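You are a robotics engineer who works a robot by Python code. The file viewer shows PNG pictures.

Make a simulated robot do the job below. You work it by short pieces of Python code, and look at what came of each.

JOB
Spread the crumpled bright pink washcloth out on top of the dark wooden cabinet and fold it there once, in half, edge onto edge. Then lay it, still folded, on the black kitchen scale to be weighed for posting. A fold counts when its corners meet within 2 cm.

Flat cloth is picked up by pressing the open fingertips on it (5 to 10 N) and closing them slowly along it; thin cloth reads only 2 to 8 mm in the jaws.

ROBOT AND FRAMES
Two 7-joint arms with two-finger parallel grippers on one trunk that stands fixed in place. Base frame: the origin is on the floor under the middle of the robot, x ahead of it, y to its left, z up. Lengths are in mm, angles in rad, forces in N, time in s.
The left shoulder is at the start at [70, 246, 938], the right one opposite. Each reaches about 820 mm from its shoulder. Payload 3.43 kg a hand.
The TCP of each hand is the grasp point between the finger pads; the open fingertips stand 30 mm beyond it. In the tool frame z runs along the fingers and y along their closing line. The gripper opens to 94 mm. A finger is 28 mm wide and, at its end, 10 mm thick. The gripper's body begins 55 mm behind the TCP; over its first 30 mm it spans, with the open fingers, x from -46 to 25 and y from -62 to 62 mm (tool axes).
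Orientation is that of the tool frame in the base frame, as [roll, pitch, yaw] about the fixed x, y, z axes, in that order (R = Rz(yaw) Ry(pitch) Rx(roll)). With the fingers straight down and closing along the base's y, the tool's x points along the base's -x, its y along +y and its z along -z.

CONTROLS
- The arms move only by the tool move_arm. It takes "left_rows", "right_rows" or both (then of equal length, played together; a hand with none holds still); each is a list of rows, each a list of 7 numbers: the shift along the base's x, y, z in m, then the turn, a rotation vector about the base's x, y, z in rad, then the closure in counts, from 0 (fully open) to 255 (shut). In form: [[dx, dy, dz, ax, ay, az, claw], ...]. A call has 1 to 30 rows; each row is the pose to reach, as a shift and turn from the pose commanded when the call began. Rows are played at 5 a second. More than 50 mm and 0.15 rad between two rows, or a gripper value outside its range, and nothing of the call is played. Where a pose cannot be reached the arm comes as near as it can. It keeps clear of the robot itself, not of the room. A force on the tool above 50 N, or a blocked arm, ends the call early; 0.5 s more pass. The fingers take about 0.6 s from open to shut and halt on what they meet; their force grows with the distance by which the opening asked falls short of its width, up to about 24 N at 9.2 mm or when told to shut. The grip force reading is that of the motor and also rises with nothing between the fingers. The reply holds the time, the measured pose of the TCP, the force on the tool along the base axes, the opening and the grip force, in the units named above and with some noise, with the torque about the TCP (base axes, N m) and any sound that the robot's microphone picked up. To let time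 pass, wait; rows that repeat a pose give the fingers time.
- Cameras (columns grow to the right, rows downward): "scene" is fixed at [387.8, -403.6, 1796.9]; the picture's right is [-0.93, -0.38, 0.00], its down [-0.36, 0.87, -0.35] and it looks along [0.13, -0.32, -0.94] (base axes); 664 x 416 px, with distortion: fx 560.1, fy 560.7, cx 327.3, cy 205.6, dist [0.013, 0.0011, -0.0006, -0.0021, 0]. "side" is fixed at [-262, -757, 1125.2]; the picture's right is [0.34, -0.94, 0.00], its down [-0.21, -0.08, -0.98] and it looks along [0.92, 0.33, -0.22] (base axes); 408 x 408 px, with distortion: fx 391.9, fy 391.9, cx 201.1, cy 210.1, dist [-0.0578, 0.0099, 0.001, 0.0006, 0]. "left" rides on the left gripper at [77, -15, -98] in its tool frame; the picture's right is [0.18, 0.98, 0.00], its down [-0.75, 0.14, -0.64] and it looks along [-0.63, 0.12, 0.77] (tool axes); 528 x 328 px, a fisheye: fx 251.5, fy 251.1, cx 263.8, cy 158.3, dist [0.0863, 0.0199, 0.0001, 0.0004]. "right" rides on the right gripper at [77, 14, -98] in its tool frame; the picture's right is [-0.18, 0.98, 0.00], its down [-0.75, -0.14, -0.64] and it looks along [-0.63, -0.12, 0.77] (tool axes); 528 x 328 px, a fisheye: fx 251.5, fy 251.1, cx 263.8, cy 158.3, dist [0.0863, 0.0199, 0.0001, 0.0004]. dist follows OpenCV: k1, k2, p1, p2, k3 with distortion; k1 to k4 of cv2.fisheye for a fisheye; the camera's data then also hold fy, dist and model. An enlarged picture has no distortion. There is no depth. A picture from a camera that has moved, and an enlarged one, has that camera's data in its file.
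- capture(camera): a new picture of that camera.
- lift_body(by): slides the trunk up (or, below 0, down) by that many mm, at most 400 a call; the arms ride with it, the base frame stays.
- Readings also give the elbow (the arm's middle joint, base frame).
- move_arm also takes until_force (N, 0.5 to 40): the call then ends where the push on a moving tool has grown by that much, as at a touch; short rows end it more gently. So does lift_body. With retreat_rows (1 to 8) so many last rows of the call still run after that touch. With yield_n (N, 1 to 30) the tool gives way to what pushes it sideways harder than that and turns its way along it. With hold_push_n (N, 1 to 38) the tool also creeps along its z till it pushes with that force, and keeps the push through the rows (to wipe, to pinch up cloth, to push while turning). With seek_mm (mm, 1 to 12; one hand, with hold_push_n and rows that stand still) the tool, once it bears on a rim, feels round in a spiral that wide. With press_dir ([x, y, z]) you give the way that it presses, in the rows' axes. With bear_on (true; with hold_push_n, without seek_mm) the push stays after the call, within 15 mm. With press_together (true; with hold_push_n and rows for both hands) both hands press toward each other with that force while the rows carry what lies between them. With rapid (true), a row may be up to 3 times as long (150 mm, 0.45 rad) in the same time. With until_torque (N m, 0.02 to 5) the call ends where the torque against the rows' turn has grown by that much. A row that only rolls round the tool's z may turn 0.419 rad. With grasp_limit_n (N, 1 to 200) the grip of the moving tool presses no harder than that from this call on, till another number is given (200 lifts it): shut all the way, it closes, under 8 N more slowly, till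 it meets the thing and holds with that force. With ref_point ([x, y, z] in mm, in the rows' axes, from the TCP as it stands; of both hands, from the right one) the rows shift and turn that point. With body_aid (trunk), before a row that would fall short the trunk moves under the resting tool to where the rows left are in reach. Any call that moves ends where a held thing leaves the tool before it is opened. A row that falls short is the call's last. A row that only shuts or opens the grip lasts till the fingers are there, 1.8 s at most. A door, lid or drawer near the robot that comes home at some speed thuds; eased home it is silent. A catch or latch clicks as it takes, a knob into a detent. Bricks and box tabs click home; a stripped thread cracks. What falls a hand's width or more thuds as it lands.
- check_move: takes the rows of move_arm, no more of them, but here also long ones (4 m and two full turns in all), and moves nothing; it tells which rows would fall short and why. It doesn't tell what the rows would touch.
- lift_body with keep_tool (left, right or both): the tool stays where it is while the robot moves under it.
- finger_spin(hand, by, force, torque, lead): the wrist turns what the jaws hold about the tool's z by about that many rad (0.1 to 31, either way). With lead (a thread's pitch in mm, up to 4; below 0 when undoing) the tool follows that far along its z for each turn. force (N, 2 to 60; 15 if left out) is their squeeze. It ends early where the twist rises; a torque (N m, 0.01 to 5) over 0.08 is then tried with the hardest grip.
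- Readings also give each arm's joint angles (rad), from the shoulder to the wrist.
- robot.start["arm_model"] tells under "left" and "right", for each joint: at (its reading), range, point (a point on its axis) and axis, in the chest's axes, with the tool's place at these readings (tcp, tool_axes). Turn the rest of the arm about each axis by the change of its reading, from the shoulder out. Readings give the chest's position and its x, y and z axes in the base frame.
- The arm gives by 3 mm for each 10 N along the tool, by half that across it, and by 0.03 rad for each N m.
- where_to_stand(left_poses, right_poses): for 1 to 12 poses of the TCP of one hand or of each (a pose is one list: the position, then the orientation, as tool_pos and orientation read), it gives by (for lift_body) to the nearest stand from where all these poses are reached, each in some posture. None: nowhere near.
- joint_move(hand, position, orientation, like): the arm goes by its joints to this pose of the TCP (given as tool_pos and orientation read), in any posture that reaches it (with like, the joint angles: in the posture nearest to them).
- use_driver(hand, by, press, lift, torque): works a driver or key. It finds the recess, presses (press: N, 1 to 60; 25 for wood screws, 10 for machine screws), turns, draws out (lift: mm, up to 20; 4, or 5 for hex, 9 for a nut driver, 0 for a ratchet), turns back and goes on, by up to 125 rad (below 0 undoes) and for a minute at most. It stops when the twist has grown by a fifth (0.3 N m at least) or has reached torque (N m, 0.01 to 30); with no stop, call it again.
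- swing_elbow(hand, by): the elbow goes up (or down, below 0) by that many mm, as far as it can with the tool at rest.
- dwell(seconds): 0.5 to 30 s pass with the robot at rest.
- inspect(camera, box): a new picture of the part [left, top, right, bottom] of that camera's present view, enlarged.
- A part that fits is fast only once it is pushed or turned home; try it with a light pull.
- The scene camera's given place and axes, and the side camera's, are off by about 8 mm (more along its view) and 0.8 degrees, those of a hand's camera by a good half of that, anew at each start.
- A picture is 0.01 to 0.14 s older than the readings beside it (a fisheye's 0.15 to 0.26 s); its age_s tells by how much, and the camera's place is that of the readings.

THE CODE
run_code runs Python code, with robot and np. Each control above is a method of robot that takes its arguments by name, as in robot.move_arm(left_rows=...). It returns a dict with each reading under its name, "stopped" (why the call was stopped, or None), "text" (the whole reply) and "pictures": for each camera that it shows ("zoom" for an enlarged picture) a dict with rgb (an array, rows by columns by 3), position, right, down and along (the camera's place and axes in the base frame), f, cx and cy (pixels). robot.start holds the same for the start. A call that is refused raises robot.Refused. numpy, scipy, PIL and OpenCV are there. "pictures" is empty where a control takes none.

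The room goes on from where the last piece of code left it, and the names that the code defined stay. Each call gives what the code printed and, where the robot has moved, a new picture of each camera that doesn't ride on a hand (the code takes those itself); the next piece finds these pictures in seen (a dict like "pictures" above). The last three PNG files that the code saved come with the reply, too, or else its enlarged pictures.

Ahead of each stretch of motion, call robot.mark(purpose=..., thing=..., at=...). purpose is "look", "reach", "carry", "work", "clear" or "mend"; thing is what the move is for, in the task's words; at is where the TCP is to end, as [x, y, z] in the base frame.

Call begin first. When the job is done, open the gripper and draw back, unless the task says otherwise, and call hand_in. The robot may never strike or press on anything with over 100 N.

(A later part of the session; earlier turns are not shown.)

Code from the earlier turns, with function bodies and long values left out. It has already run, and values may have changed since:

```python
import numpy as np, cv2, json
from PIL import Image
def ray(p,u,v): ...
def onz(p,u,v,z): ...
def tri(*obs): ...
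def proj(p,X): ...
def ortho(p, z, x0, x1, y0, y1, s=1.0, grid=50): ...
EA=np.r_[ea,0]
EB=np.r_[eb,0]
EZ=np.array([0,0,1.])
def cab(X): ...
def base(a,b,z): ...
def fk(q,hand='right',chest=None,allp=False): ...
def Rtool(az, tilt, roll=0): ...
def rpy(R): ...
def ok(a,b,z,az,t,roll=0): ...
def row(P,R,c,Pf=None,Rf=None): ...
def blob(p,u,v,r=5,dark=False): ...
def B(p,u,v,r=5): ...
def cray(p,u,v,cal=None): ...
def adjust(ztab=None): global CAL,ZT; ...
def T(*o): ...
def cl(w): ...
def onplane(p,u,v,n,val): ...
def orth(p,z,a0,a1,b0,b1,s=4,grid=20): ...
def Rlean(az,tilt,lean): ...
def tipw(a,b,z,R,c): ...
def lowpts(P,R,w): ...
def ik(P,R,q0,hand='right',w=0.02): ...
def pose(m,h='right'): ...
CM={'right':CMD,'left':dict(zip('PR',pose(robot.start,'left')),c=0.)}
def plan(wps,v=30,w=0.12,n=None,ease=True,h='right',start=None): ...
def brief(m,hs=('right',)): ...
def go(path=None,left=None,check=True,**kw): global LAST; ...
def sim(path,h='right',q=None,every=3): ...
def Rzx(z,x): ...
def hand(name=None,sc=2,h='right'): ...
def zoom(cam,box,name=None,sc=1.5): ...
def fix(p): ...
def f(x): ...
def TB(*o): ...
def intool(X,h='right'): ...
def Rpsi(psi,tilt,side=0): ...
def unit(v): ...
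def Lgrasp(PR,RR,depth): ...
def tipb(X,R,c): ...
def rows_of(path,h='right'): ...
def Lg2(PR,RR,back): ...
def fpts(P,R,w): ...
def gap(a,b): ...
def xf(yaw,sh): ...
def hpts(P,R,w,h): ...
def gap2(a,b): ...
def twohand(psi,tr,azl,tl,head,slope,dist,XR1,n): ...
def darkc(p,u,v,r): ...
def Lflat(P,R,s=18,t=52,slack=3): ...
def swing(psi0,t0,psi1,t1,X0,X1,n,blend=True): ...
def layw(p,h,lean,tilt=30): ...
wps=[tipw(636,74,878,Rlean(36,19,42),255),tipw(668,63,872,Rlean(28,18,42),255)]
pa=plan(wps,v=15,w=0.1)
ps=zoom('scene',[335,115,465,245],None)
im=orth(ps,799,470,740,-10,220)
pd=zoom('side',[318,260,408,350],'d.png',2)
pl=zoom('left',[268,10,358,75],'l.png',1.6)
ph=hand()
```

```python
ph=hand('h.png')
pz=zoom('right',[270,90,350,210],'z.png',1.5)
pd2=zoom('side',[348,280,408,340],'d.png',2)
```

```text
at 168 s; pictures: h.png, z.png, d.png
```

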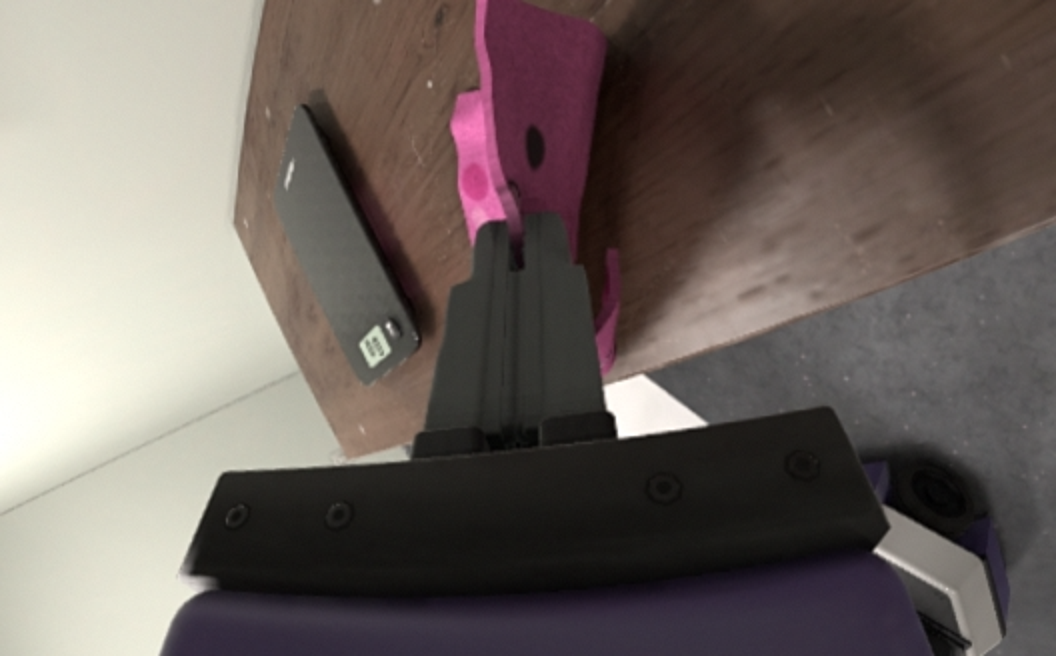

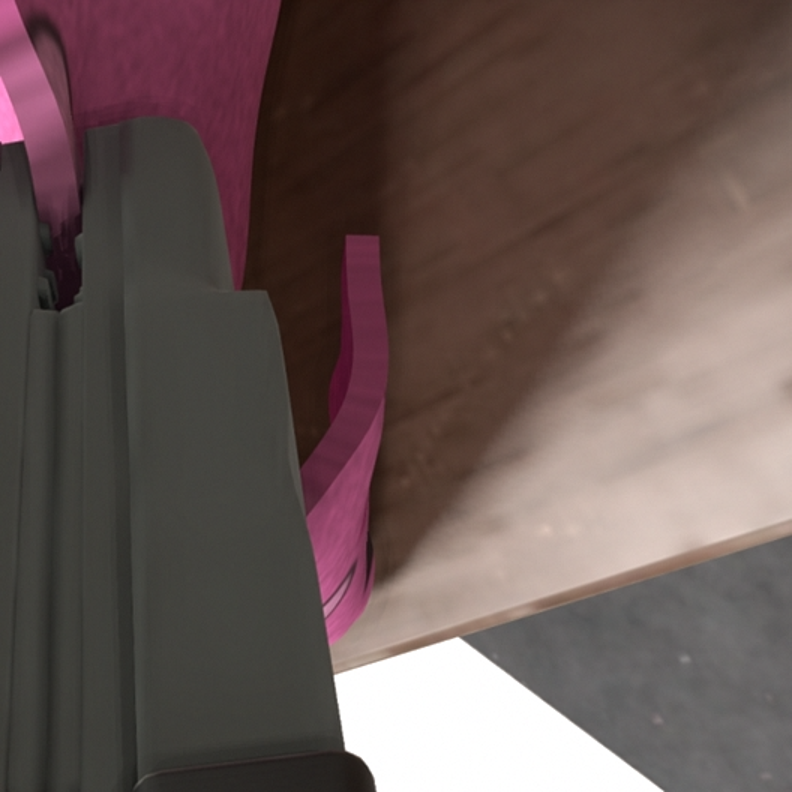

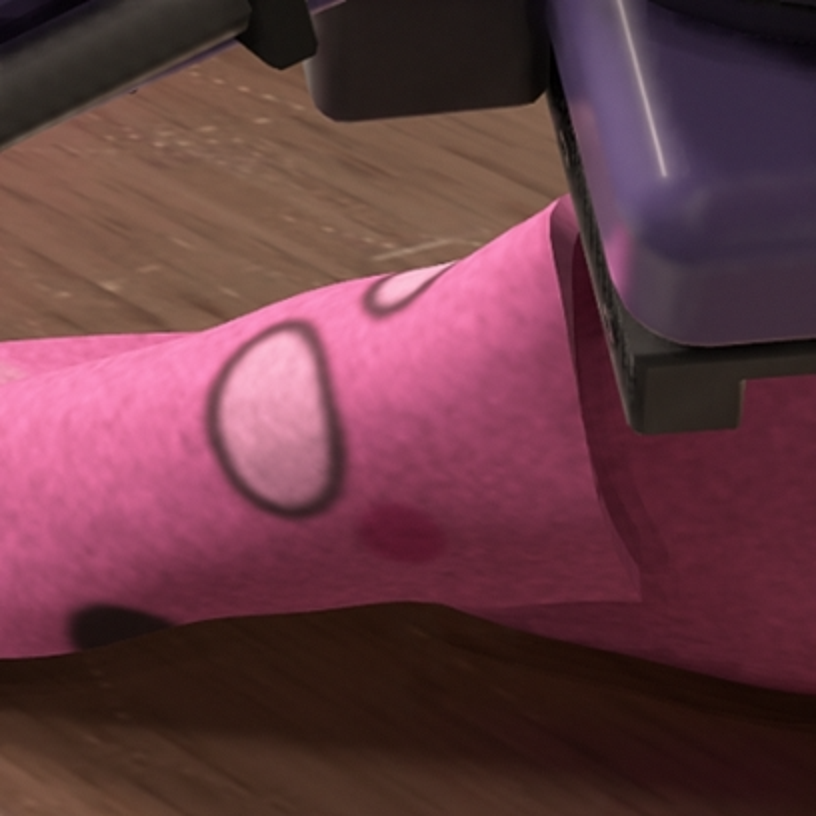

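```python
print('FL',T((pd2,320,300),(pz,378/1.5,236/1.5)))
print('edge bend',T((pd2,292,222),(pz,385/1.5,390/1.5)))
print('black dot',T((pd2,60,314),(pz,372/1.5,555/1.5)))
print('ring',T((pd2,138,208),(pl,568/1.6,408/1.6)))
print('small ring',T((pd2,203,143),(pl,570/1.6,348/1.6)))
X=lambda a,b:proj(fix(ps),base(a,b,799)[None])[0]
print('ridge top',T((pd2,277,103),(ps,*X(702,51))))
print('far-right',T((ps,*X(733,159)),(pl,475/1.6,281/1.6)))
print('near edge mid',T((ps,*X(605,7)),(pl,480/1.6,552/1.6)))
print('ring2',T((ps,*X(582,33)),(pl,395/1.6,492/1.6)))
P,R=pose(LAST,'right');print(cab(P+30*R[:,2]))
for k in range(3): print([round(float(R[:,k]@e),2) for e in (EA,EB,EZ)])
```

```text
FL (array([668.7,  52.8, 832.7]), [1.0, 1.0])
edge bend (array([673.8,  37.8, 854.1]), [2.6, 2.6])
black dot (array([628.6,  17.4, 816.6]), [1.1, 1.1])
ring (array([644.8,  21.2, 849.1]), [0.5, 0.5])
small ring (array([649.8,  33.7, 865.7]), [0.1, 0.1])
ridge top (array([669.9,  28.4, 884.6]), [1.5, 1.5])
far-right (array([704.8, 136.6, 861.9]), [2.7, 2.7])
near edge mid (array([604.3,   5.7, 802.7]), [0.7, 0.7])
ring2 (array([577.1,  29.1, 815.8]), [0.6, 0.6])
[668.5  62.7 873. ]
[0.62, 0.74, 0.24]
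[0.66, -0.34, -0.67]
[-0.42, 0.58, -0.7]
at 168 s; pictures: none, as the robot has not moved
```

```python
wps=[tipw(656,28,870,Rlean(39,16,40),255),tipw(640,-3,852,Rlean(50,15,40),255)]
pa=plan(wps,v=16,w=0.1)
print(len(pa))
robot.mark(purpose='mend',thing='pink washcloth: comb its curled corner flat over the cabinet edge',at=[float(x) for x in pa[-1][0]])
m=go(pa)
ps=zoom('scene',[335,130,465,260],None)
im=orth(ps,799,470,740,-50,200);Image.fromarray(im).save('o.png')
pl=zoom('left',[268,10,358,85],'l.png',1.6)
ph=hand('h.png')
```

```text
7
right t 171.2 tcp [ 290.9 -780.7  874. ] cab [648.  -23.4 874. ] F [ 0.5 -0.8 -0.7] w 2.5 gf 24.0 q [-0.81, 1.004, -1.618, 1.566, 0.724, 1.695, 0.562] elbow [-22.4, -508.2, 850.6]
chest 939.2
at 171 s; pictures: scene, side, o.png, l.png, h.png
```

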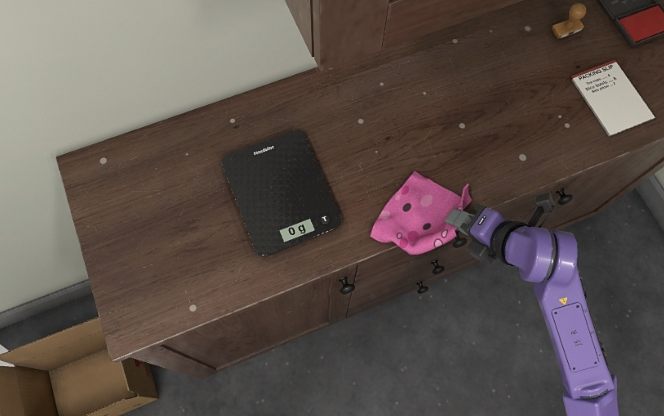

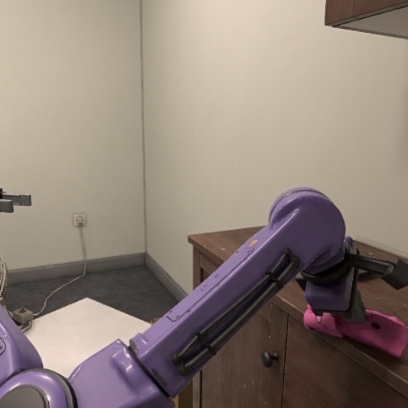

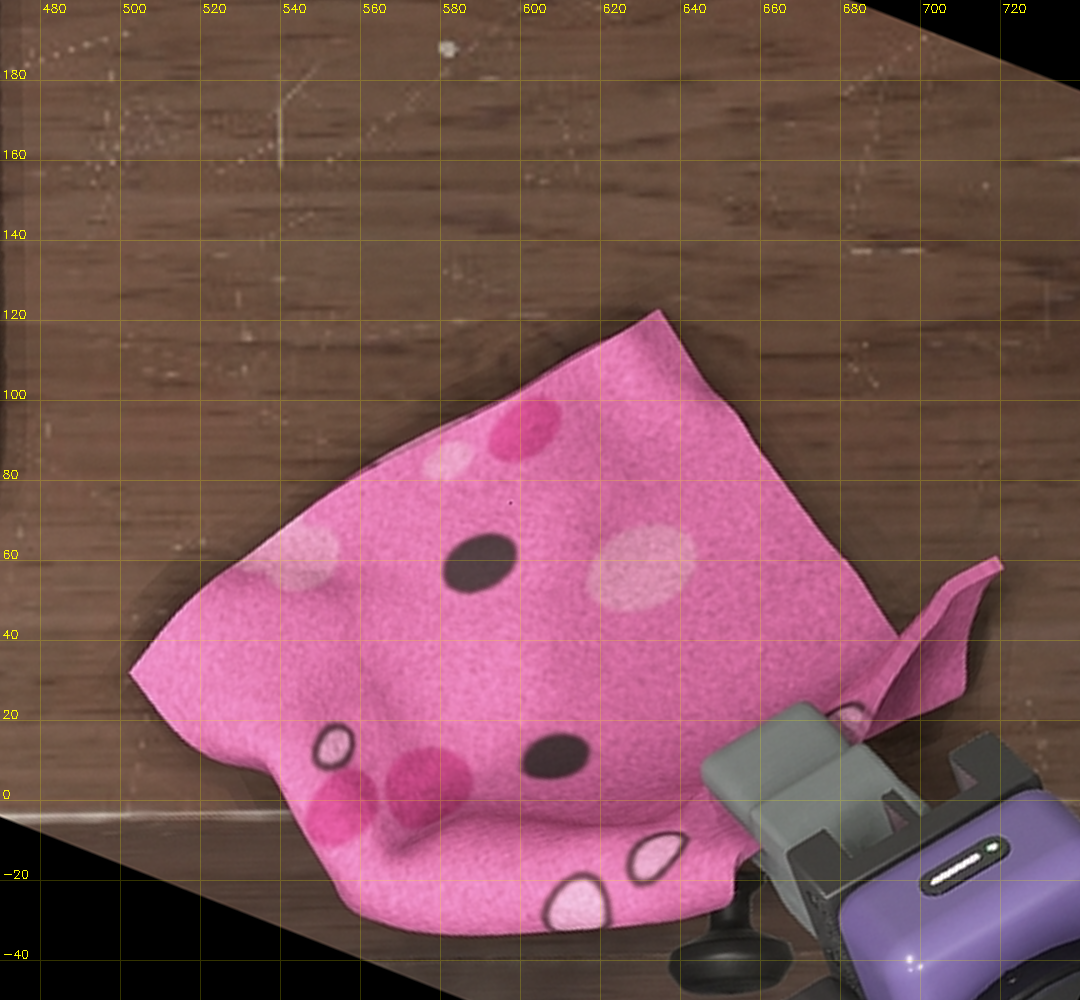

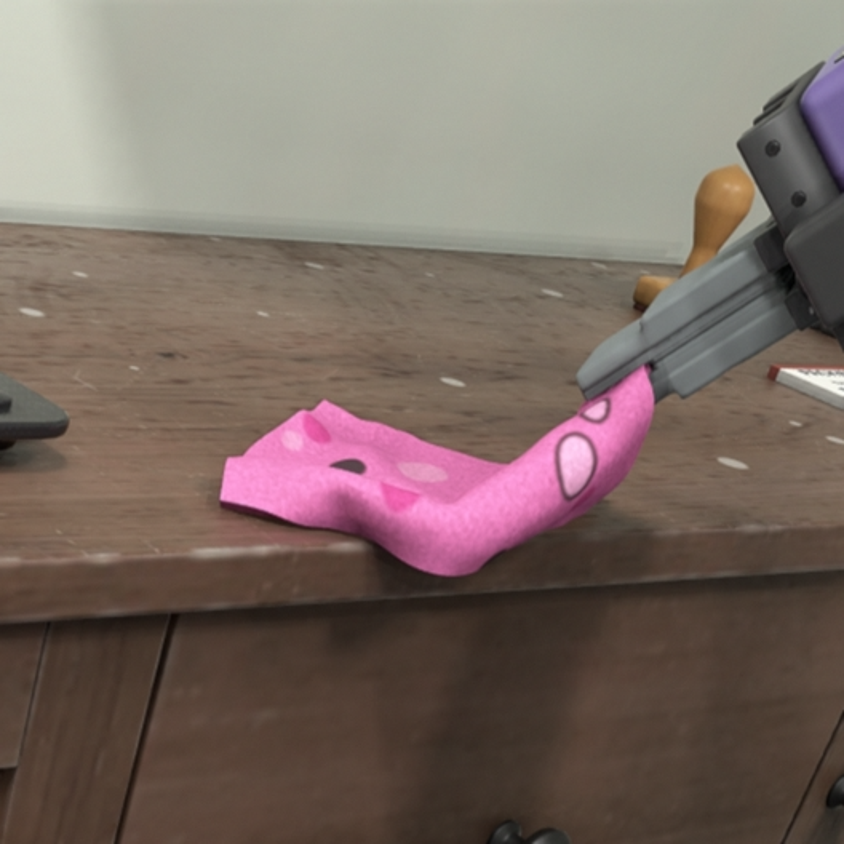

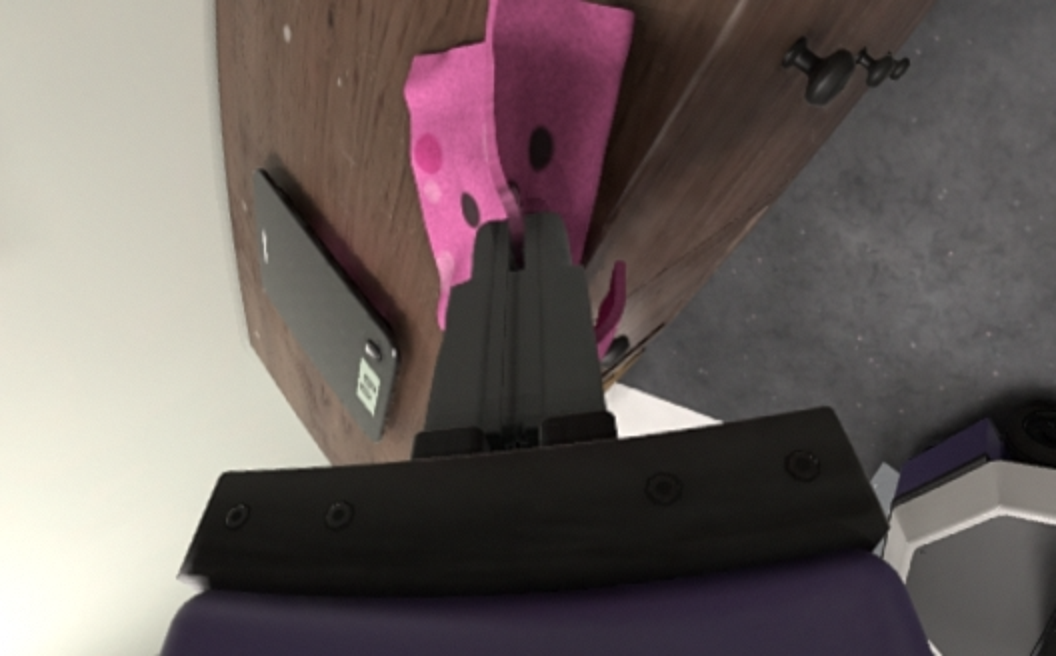

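```python
wps=[tipw(646,-18,824,Rlean(50,19,42),255),tipw(667,-3,818,Rlean(44,24,42),255),tipw(688,32,820,Rlean(31,28,40),255)]
pa=plan(wps,v=11,w=0.1)
print(len(pa))
for P,R,c in pa[::2]+pa[-1:]: print(lowpts(P,R,3))
robot.mark(purpose='work',thing='pink washcloth: comb its curled corner flat over the cabinet edge',at=[float(x) for x in pa[-1][0]])
m=go(pa)
ps=zoom('scene',[335,130,465,260],None)
im=orth(ps,799,470,740,-50,200);Image.fromarray(im).save('o.png')
pl=zoom('left',[268,10,358,85],'l.png',1.6)
pd=zoom('side',[318,280,408,370],'d.png',2)
```

```text
11
{'tipL': [628.0, -15.0, 842.0], 'tipR': [634.0, -23.0, 834.0], 'body': [666.0, -113.0, 861.0], 'cam': [727.0, -78.0, 915.0]}
{'tipL': [631.0, -23.0, 826.0], 'tipR': [637.0, -30.0, 818.0], 'body': [666.0, -122.0, 842.0], 'cam': [727.0, -90.0, 898.0]}
{'tipL': [642.0, -19.0, 817.0], 'tipR': [648.0, -26.0, 808.0], 'body': [678.0, -118.0, 830.0], 'cam': [737.0, -88.0, 889.0]}
{'tipL': [659.0, -4.0, 815.0], 'tipR': [666.0, -10.0, 806.0], 'body': [700.0, -102.0, 827.0], 'cam': [756.0, -69.0, 888.0]}
{'tipL': [670.0, 10.0, 815.0], 'tipR': [678.0, 5.0, 806.0], 'body': [719.0, -84.0, 827.0], 'cam': [770.0, -47.0, 890.0]}
{'tipL': [677.0, 24.0, 816.0], 'tipR': [686.0, 19.0, 808.0], 'body': [732.0, -66.0, 829.0], 'cam': [778.0, -28.0, 893.0]}
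{'tipL': [677.0, 24.0, 816.0], 'tipR': [686.0, 19.0, 808.0], 'body': [732.0, -66.0, 829.0], 'cam': [778.0, -28.0, 893.0]}
right t 174.0 tcp [ 280.9 -840.7  840.9] cab [697.   12.6 840.9] F [-0.3 -0.3  0.9] w 2.5 gf 23.9 q [-0.723, 1.028, -1.689, 1.306, 0.869, 1.497, 0.175] elbow [-9.1, -509.3, 843.6]
chest 940.1
at 174 s; pictures: scene, side, o.png, l.png, d.png
```

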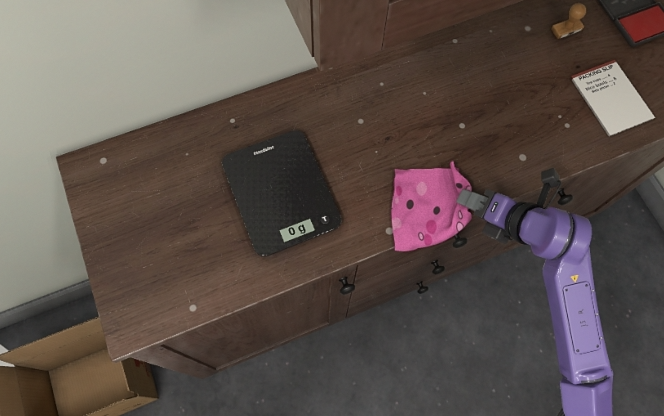

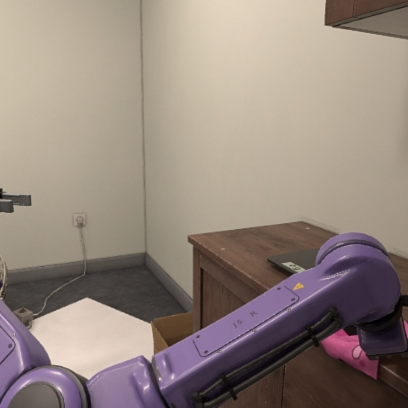

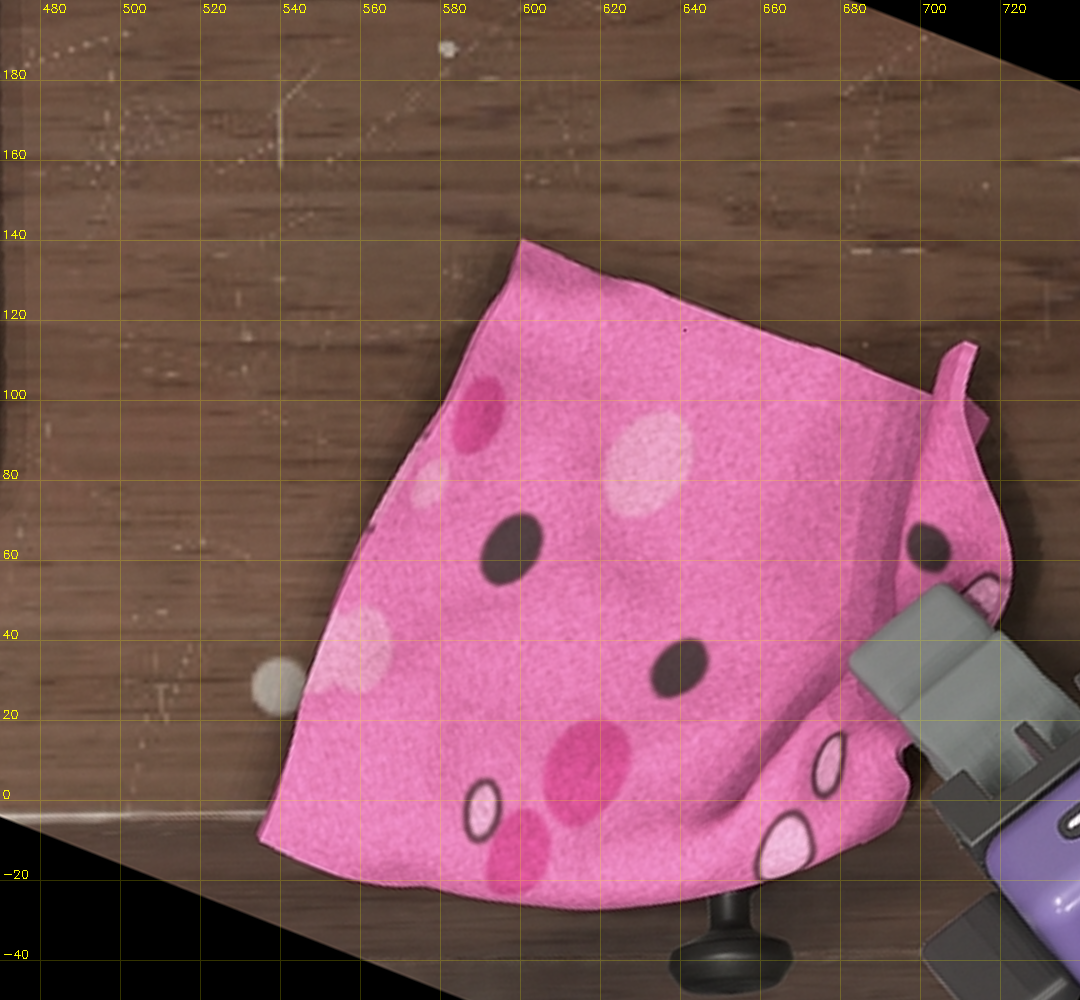

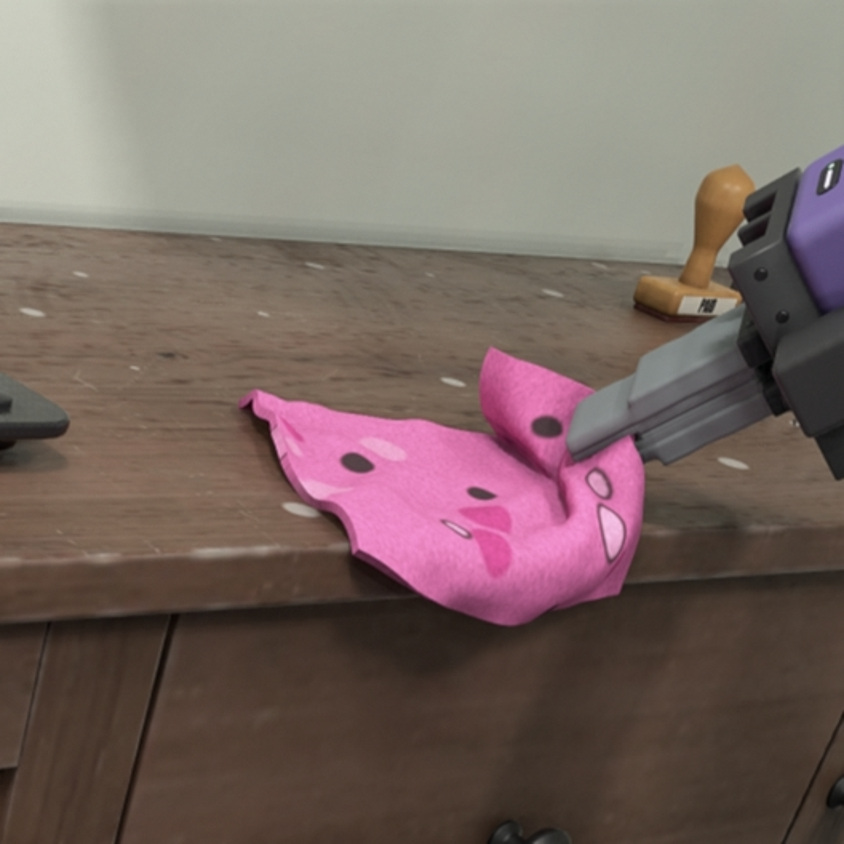

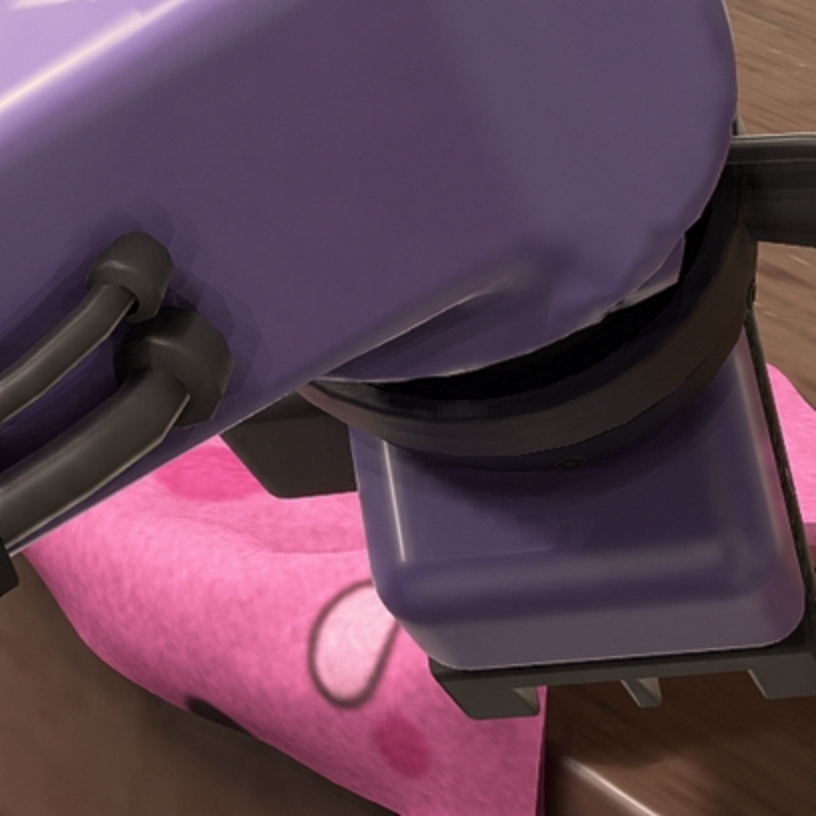

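```python
wps=[tipw(710,48,822,Rlean(20,31,38),255),tipw(718,74,820,Rlean(10,36,34),255),tipw(716,95,816,Rlean(4,41,29),255)]
pa=plan(wps,v=10,w=0.08)
print(len(pa),[round(np.linalg.norm(cab(P-190*R[:,2])-np.array([434,-560,939]))) for P,R,c in pa])
print(lowpts(*pa[-1][:2],3))
robot.mark(purpose='work',thing='pink washcloth: draw it out flat on the cabinet top',at=[float(x) for x in pa[-1][0]])
m=go(pa)
ps=zoom('scene',[350,120,480,260],None)
im=orth(ps,799,500,780,-50,200);Image.fromarray(im).save('o.png')
pl=zoom('left',[273,10,363,85],'l.png',1.6)
pd=zoom('side',[318,280,408,370],'d.png',2)
```

```text
9 [546, 558, 571, 583, 594, 605, 611, 614, 616]
{'tipL': [710.0, 85.0, 809.0], 'tipR': [721.0, 84.0, 802.0], 'body': [788.0, 15.0, 828.0], 'cam': [804.0, 56.0, 905.0]}
right t 176.5 tcp [ 305.1 -910.   835.6] cab [727.9  79.2 835.6] F [ 0.5 -0.3  0.7] w 2.5 gf 23.8 q [-0.593, 1.403, -1.941, 0.59, 1.222, 1.391, -0.586] elbow [69.7, -534.7, 916.9]
chest 940.1
at 177 s; pictures: scene, side, o.png, l.png, d.png
```

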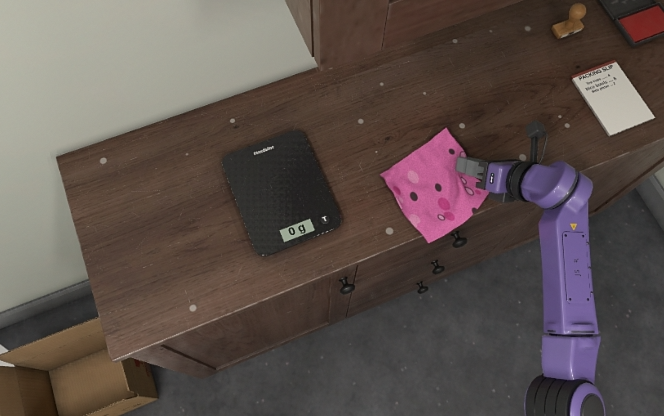

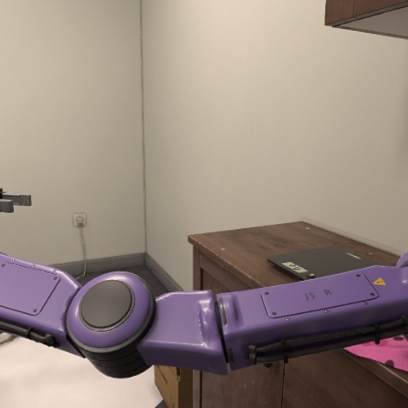

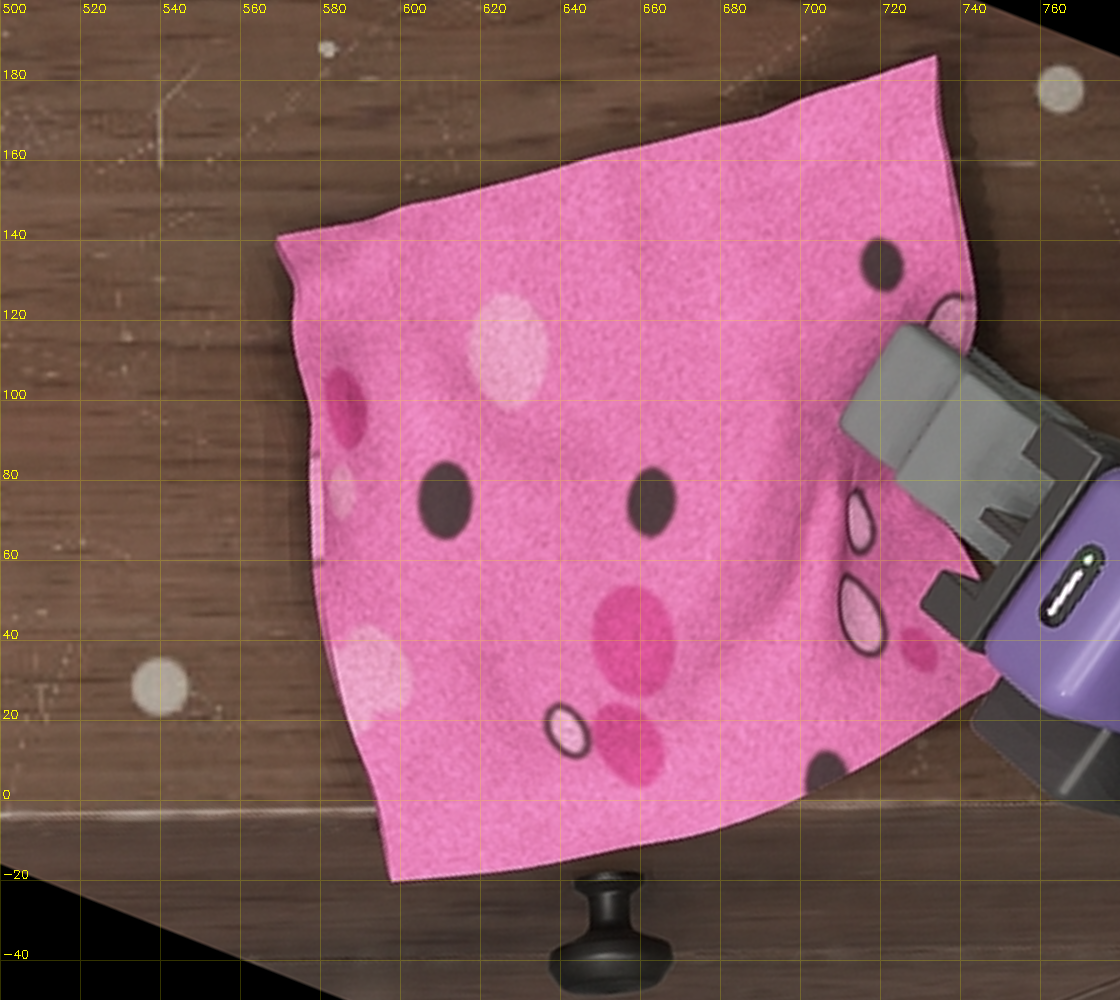

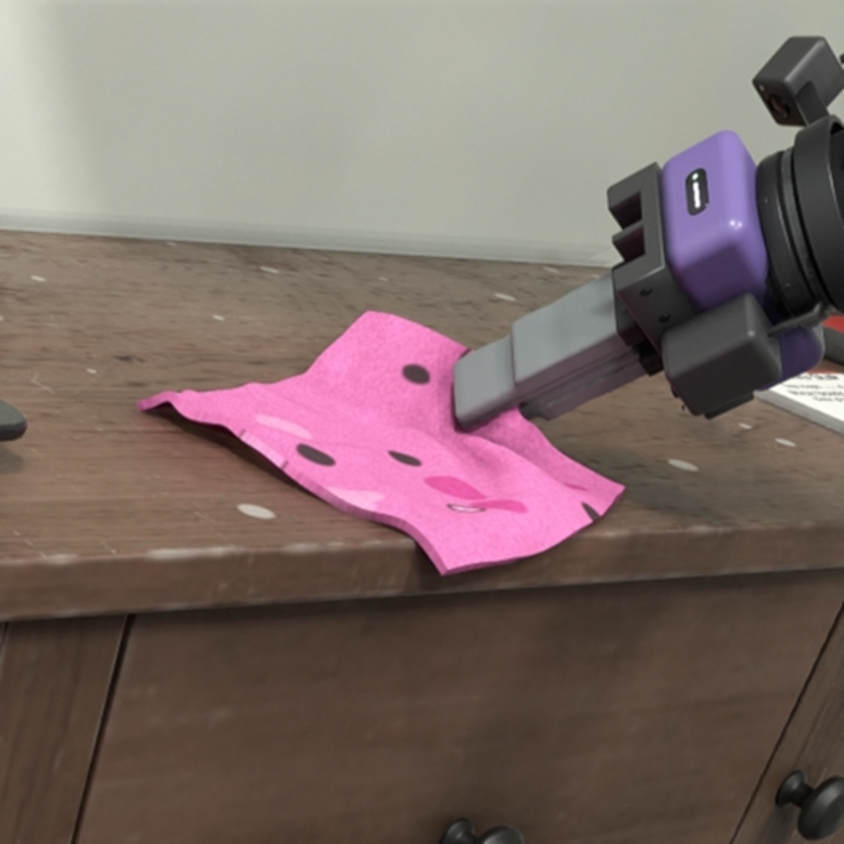

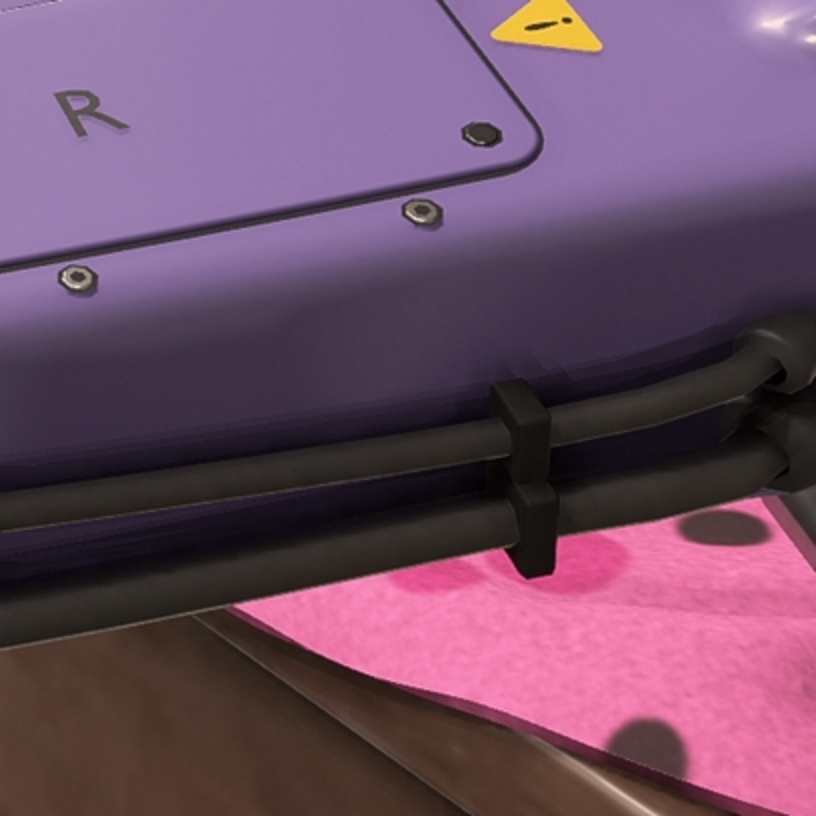

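```python
R0=CM['right']['R'];P0=CM['right']['P']
Pa=P0-9*R0[:,1]+2*EZ
p1=[(P0-4*R0[:,1]+1*EZ,R0,cl(11)),(Pa,R0,cl(20))]
wps=[(Pa+19*EA-15*EB+19*EZ,R0,cl(24)),tipw(712,80,868,Rlean(6,39,18),cl(40)),tipw(640,102,846,Rtool(8,37),cl(66))]
pa=p1+plan(wps,v=24,w=0.12,start=p1[-1])
print(len(pa))
for P,R,c in pa: print(np.round(cab(P+30*R[:,2])),lowpts(P,R,94*(1-c/255))['tipR'])
robot.mark(purpose='clear',thing='pink washcloth, laid out on the cabinet',at=[float(x) for x in pa[-1][0]])
m=go(pa)
ps=zoom('scene',[350,120,480,260],None)
im=orth(ps,799,520,800,-50,200);Image.fromarray(im).save('o.png')
pl=zoom('left',[273,10,363,85],'l.png',1.6)
ph=hand('h.png')
```

```text
10
[712.  95. 819.] [721.0, 84.0, 803.0]
[708.  96. 822.] [720.0, 84.0, 805.0]
[722.  85. 831.] [735.0, 74.0, 813.0]
[727.  80. 844.] [742.0, 69.0, 825.0]
[720.  80. 862.] [741.0, 67.0, 843.0]
[708.  80. 868.] [734.0, 66.0, 850.0]
[692.  83. 866.] [723.0, 68.0, 851.0]
[675.  89. 862.] [710.0, 73.0, 849.0]
[657.  96. 855.] [695.0, 79.0, 844.0]
[640. 102. 846.] [671.0, 86.0, 838.0]
right t 179.9 tcp [ 373.4 -855.   868.9] cab [640.6  87.3 868.9] F [ 0.  -0.7 -0.3] w 66.4 gf 0.2 q [-0.805, 1.438, -1.897, 1.077, 0.654, 1.515, -0.183] elbow [68.2, -535.7, 923.6]
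chest 940.1
at 180 s; pictures: scene, side, o.png, l.png, h.png
```

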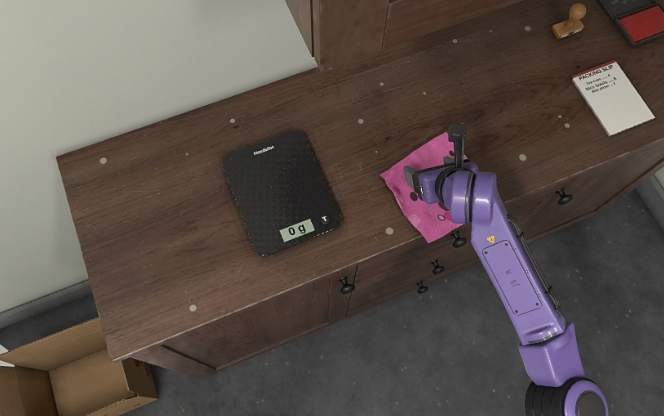

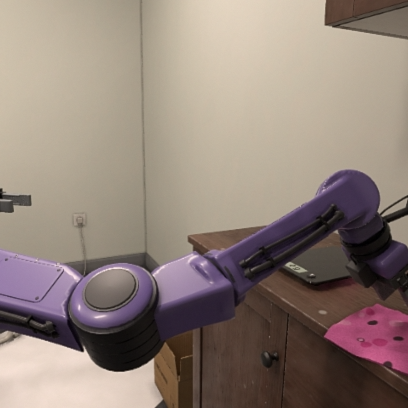

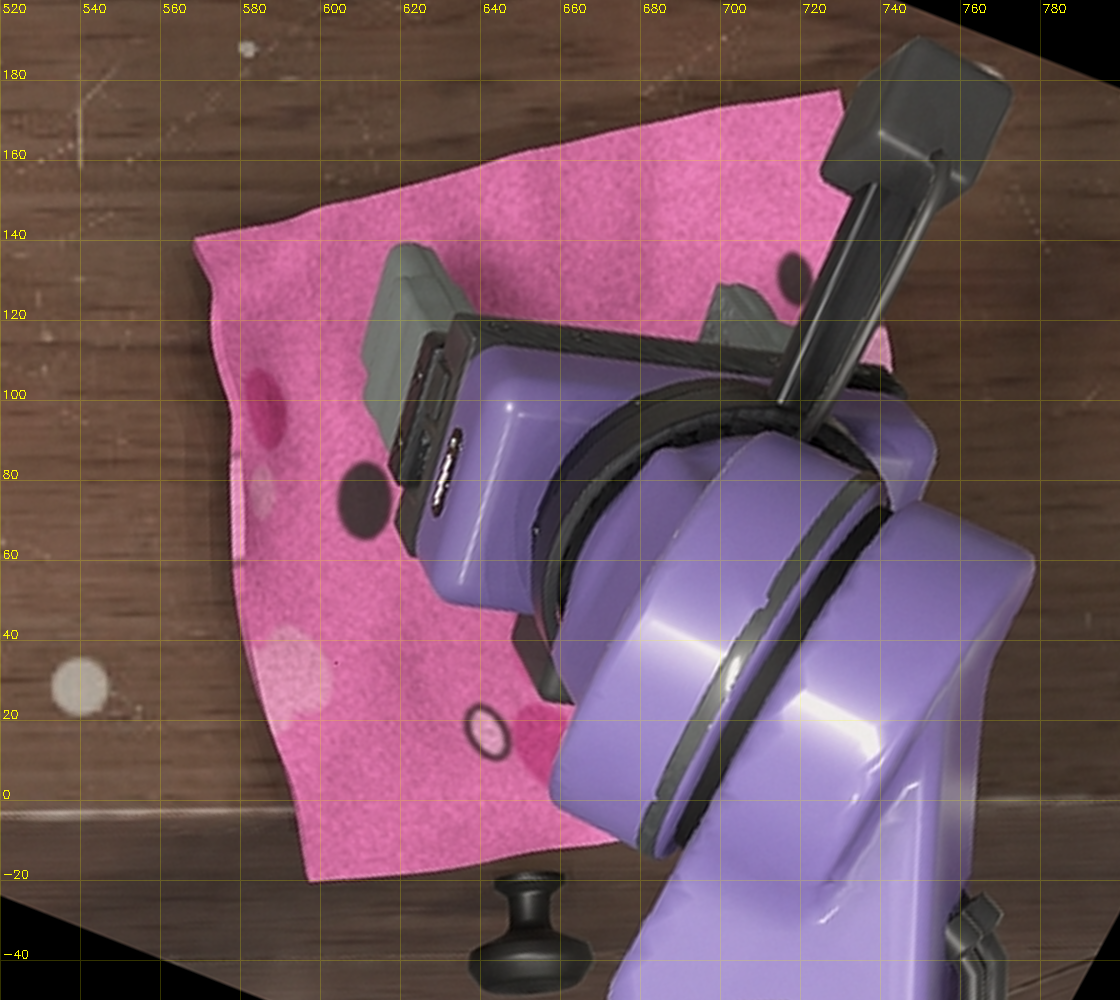

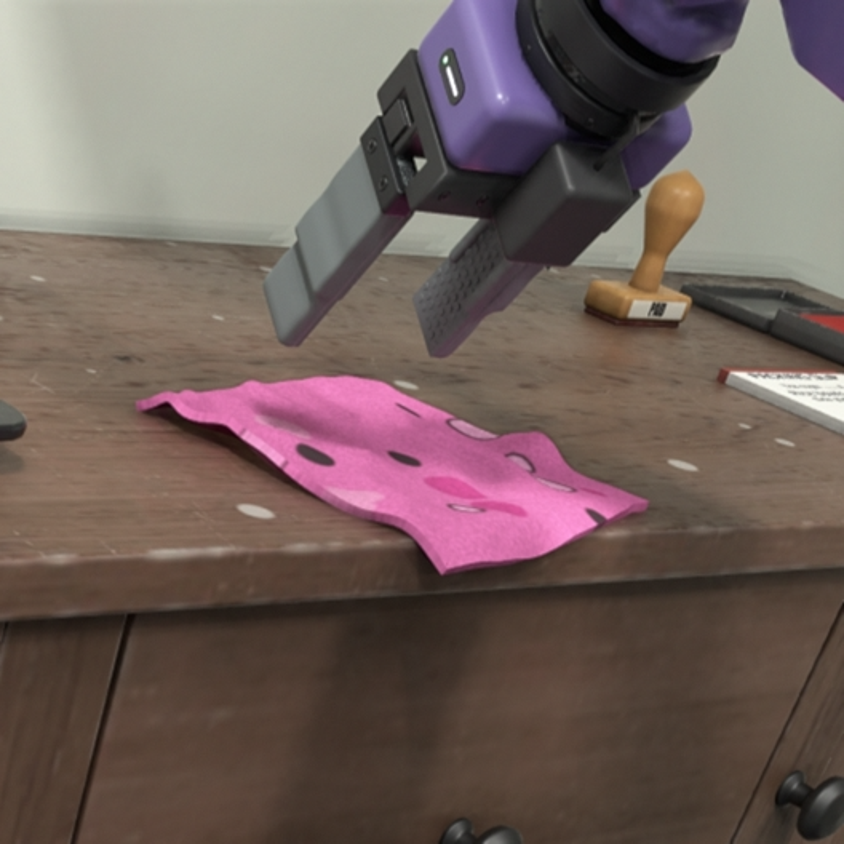

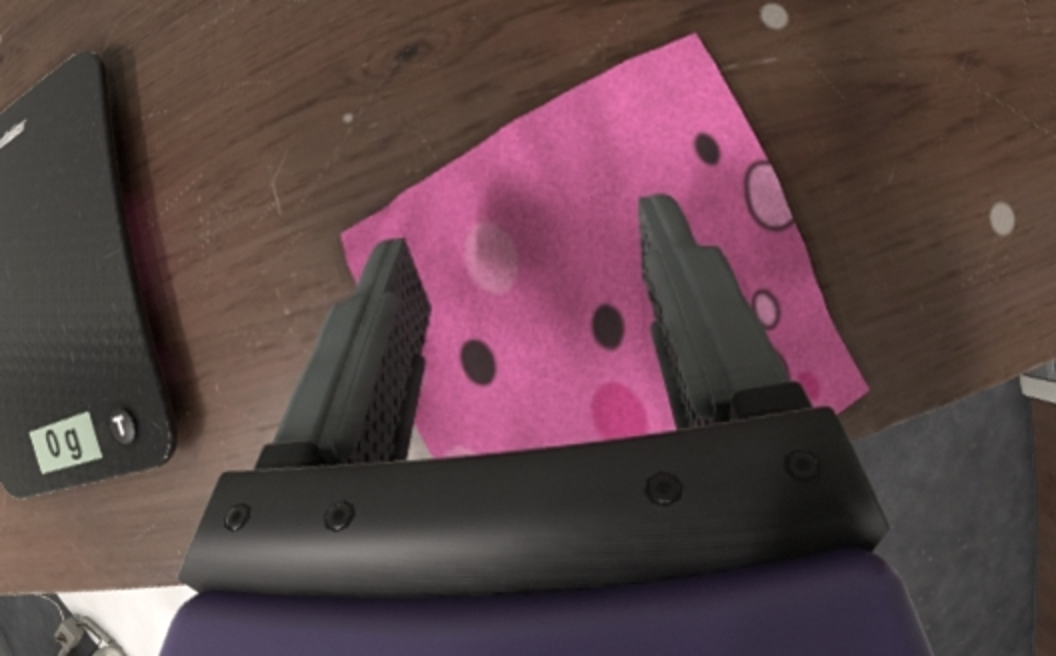

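```python
pl=zoom('left',[283,35,328,75],'l.png',2)
pl2=zoom('left',[308,35,353,75],'l2.png',2)
pd=zoom('side',[318,290,408,380],'d.png',2.4)
```

```text
at 180 s; pictures: l.png, l2.png, d.png
```

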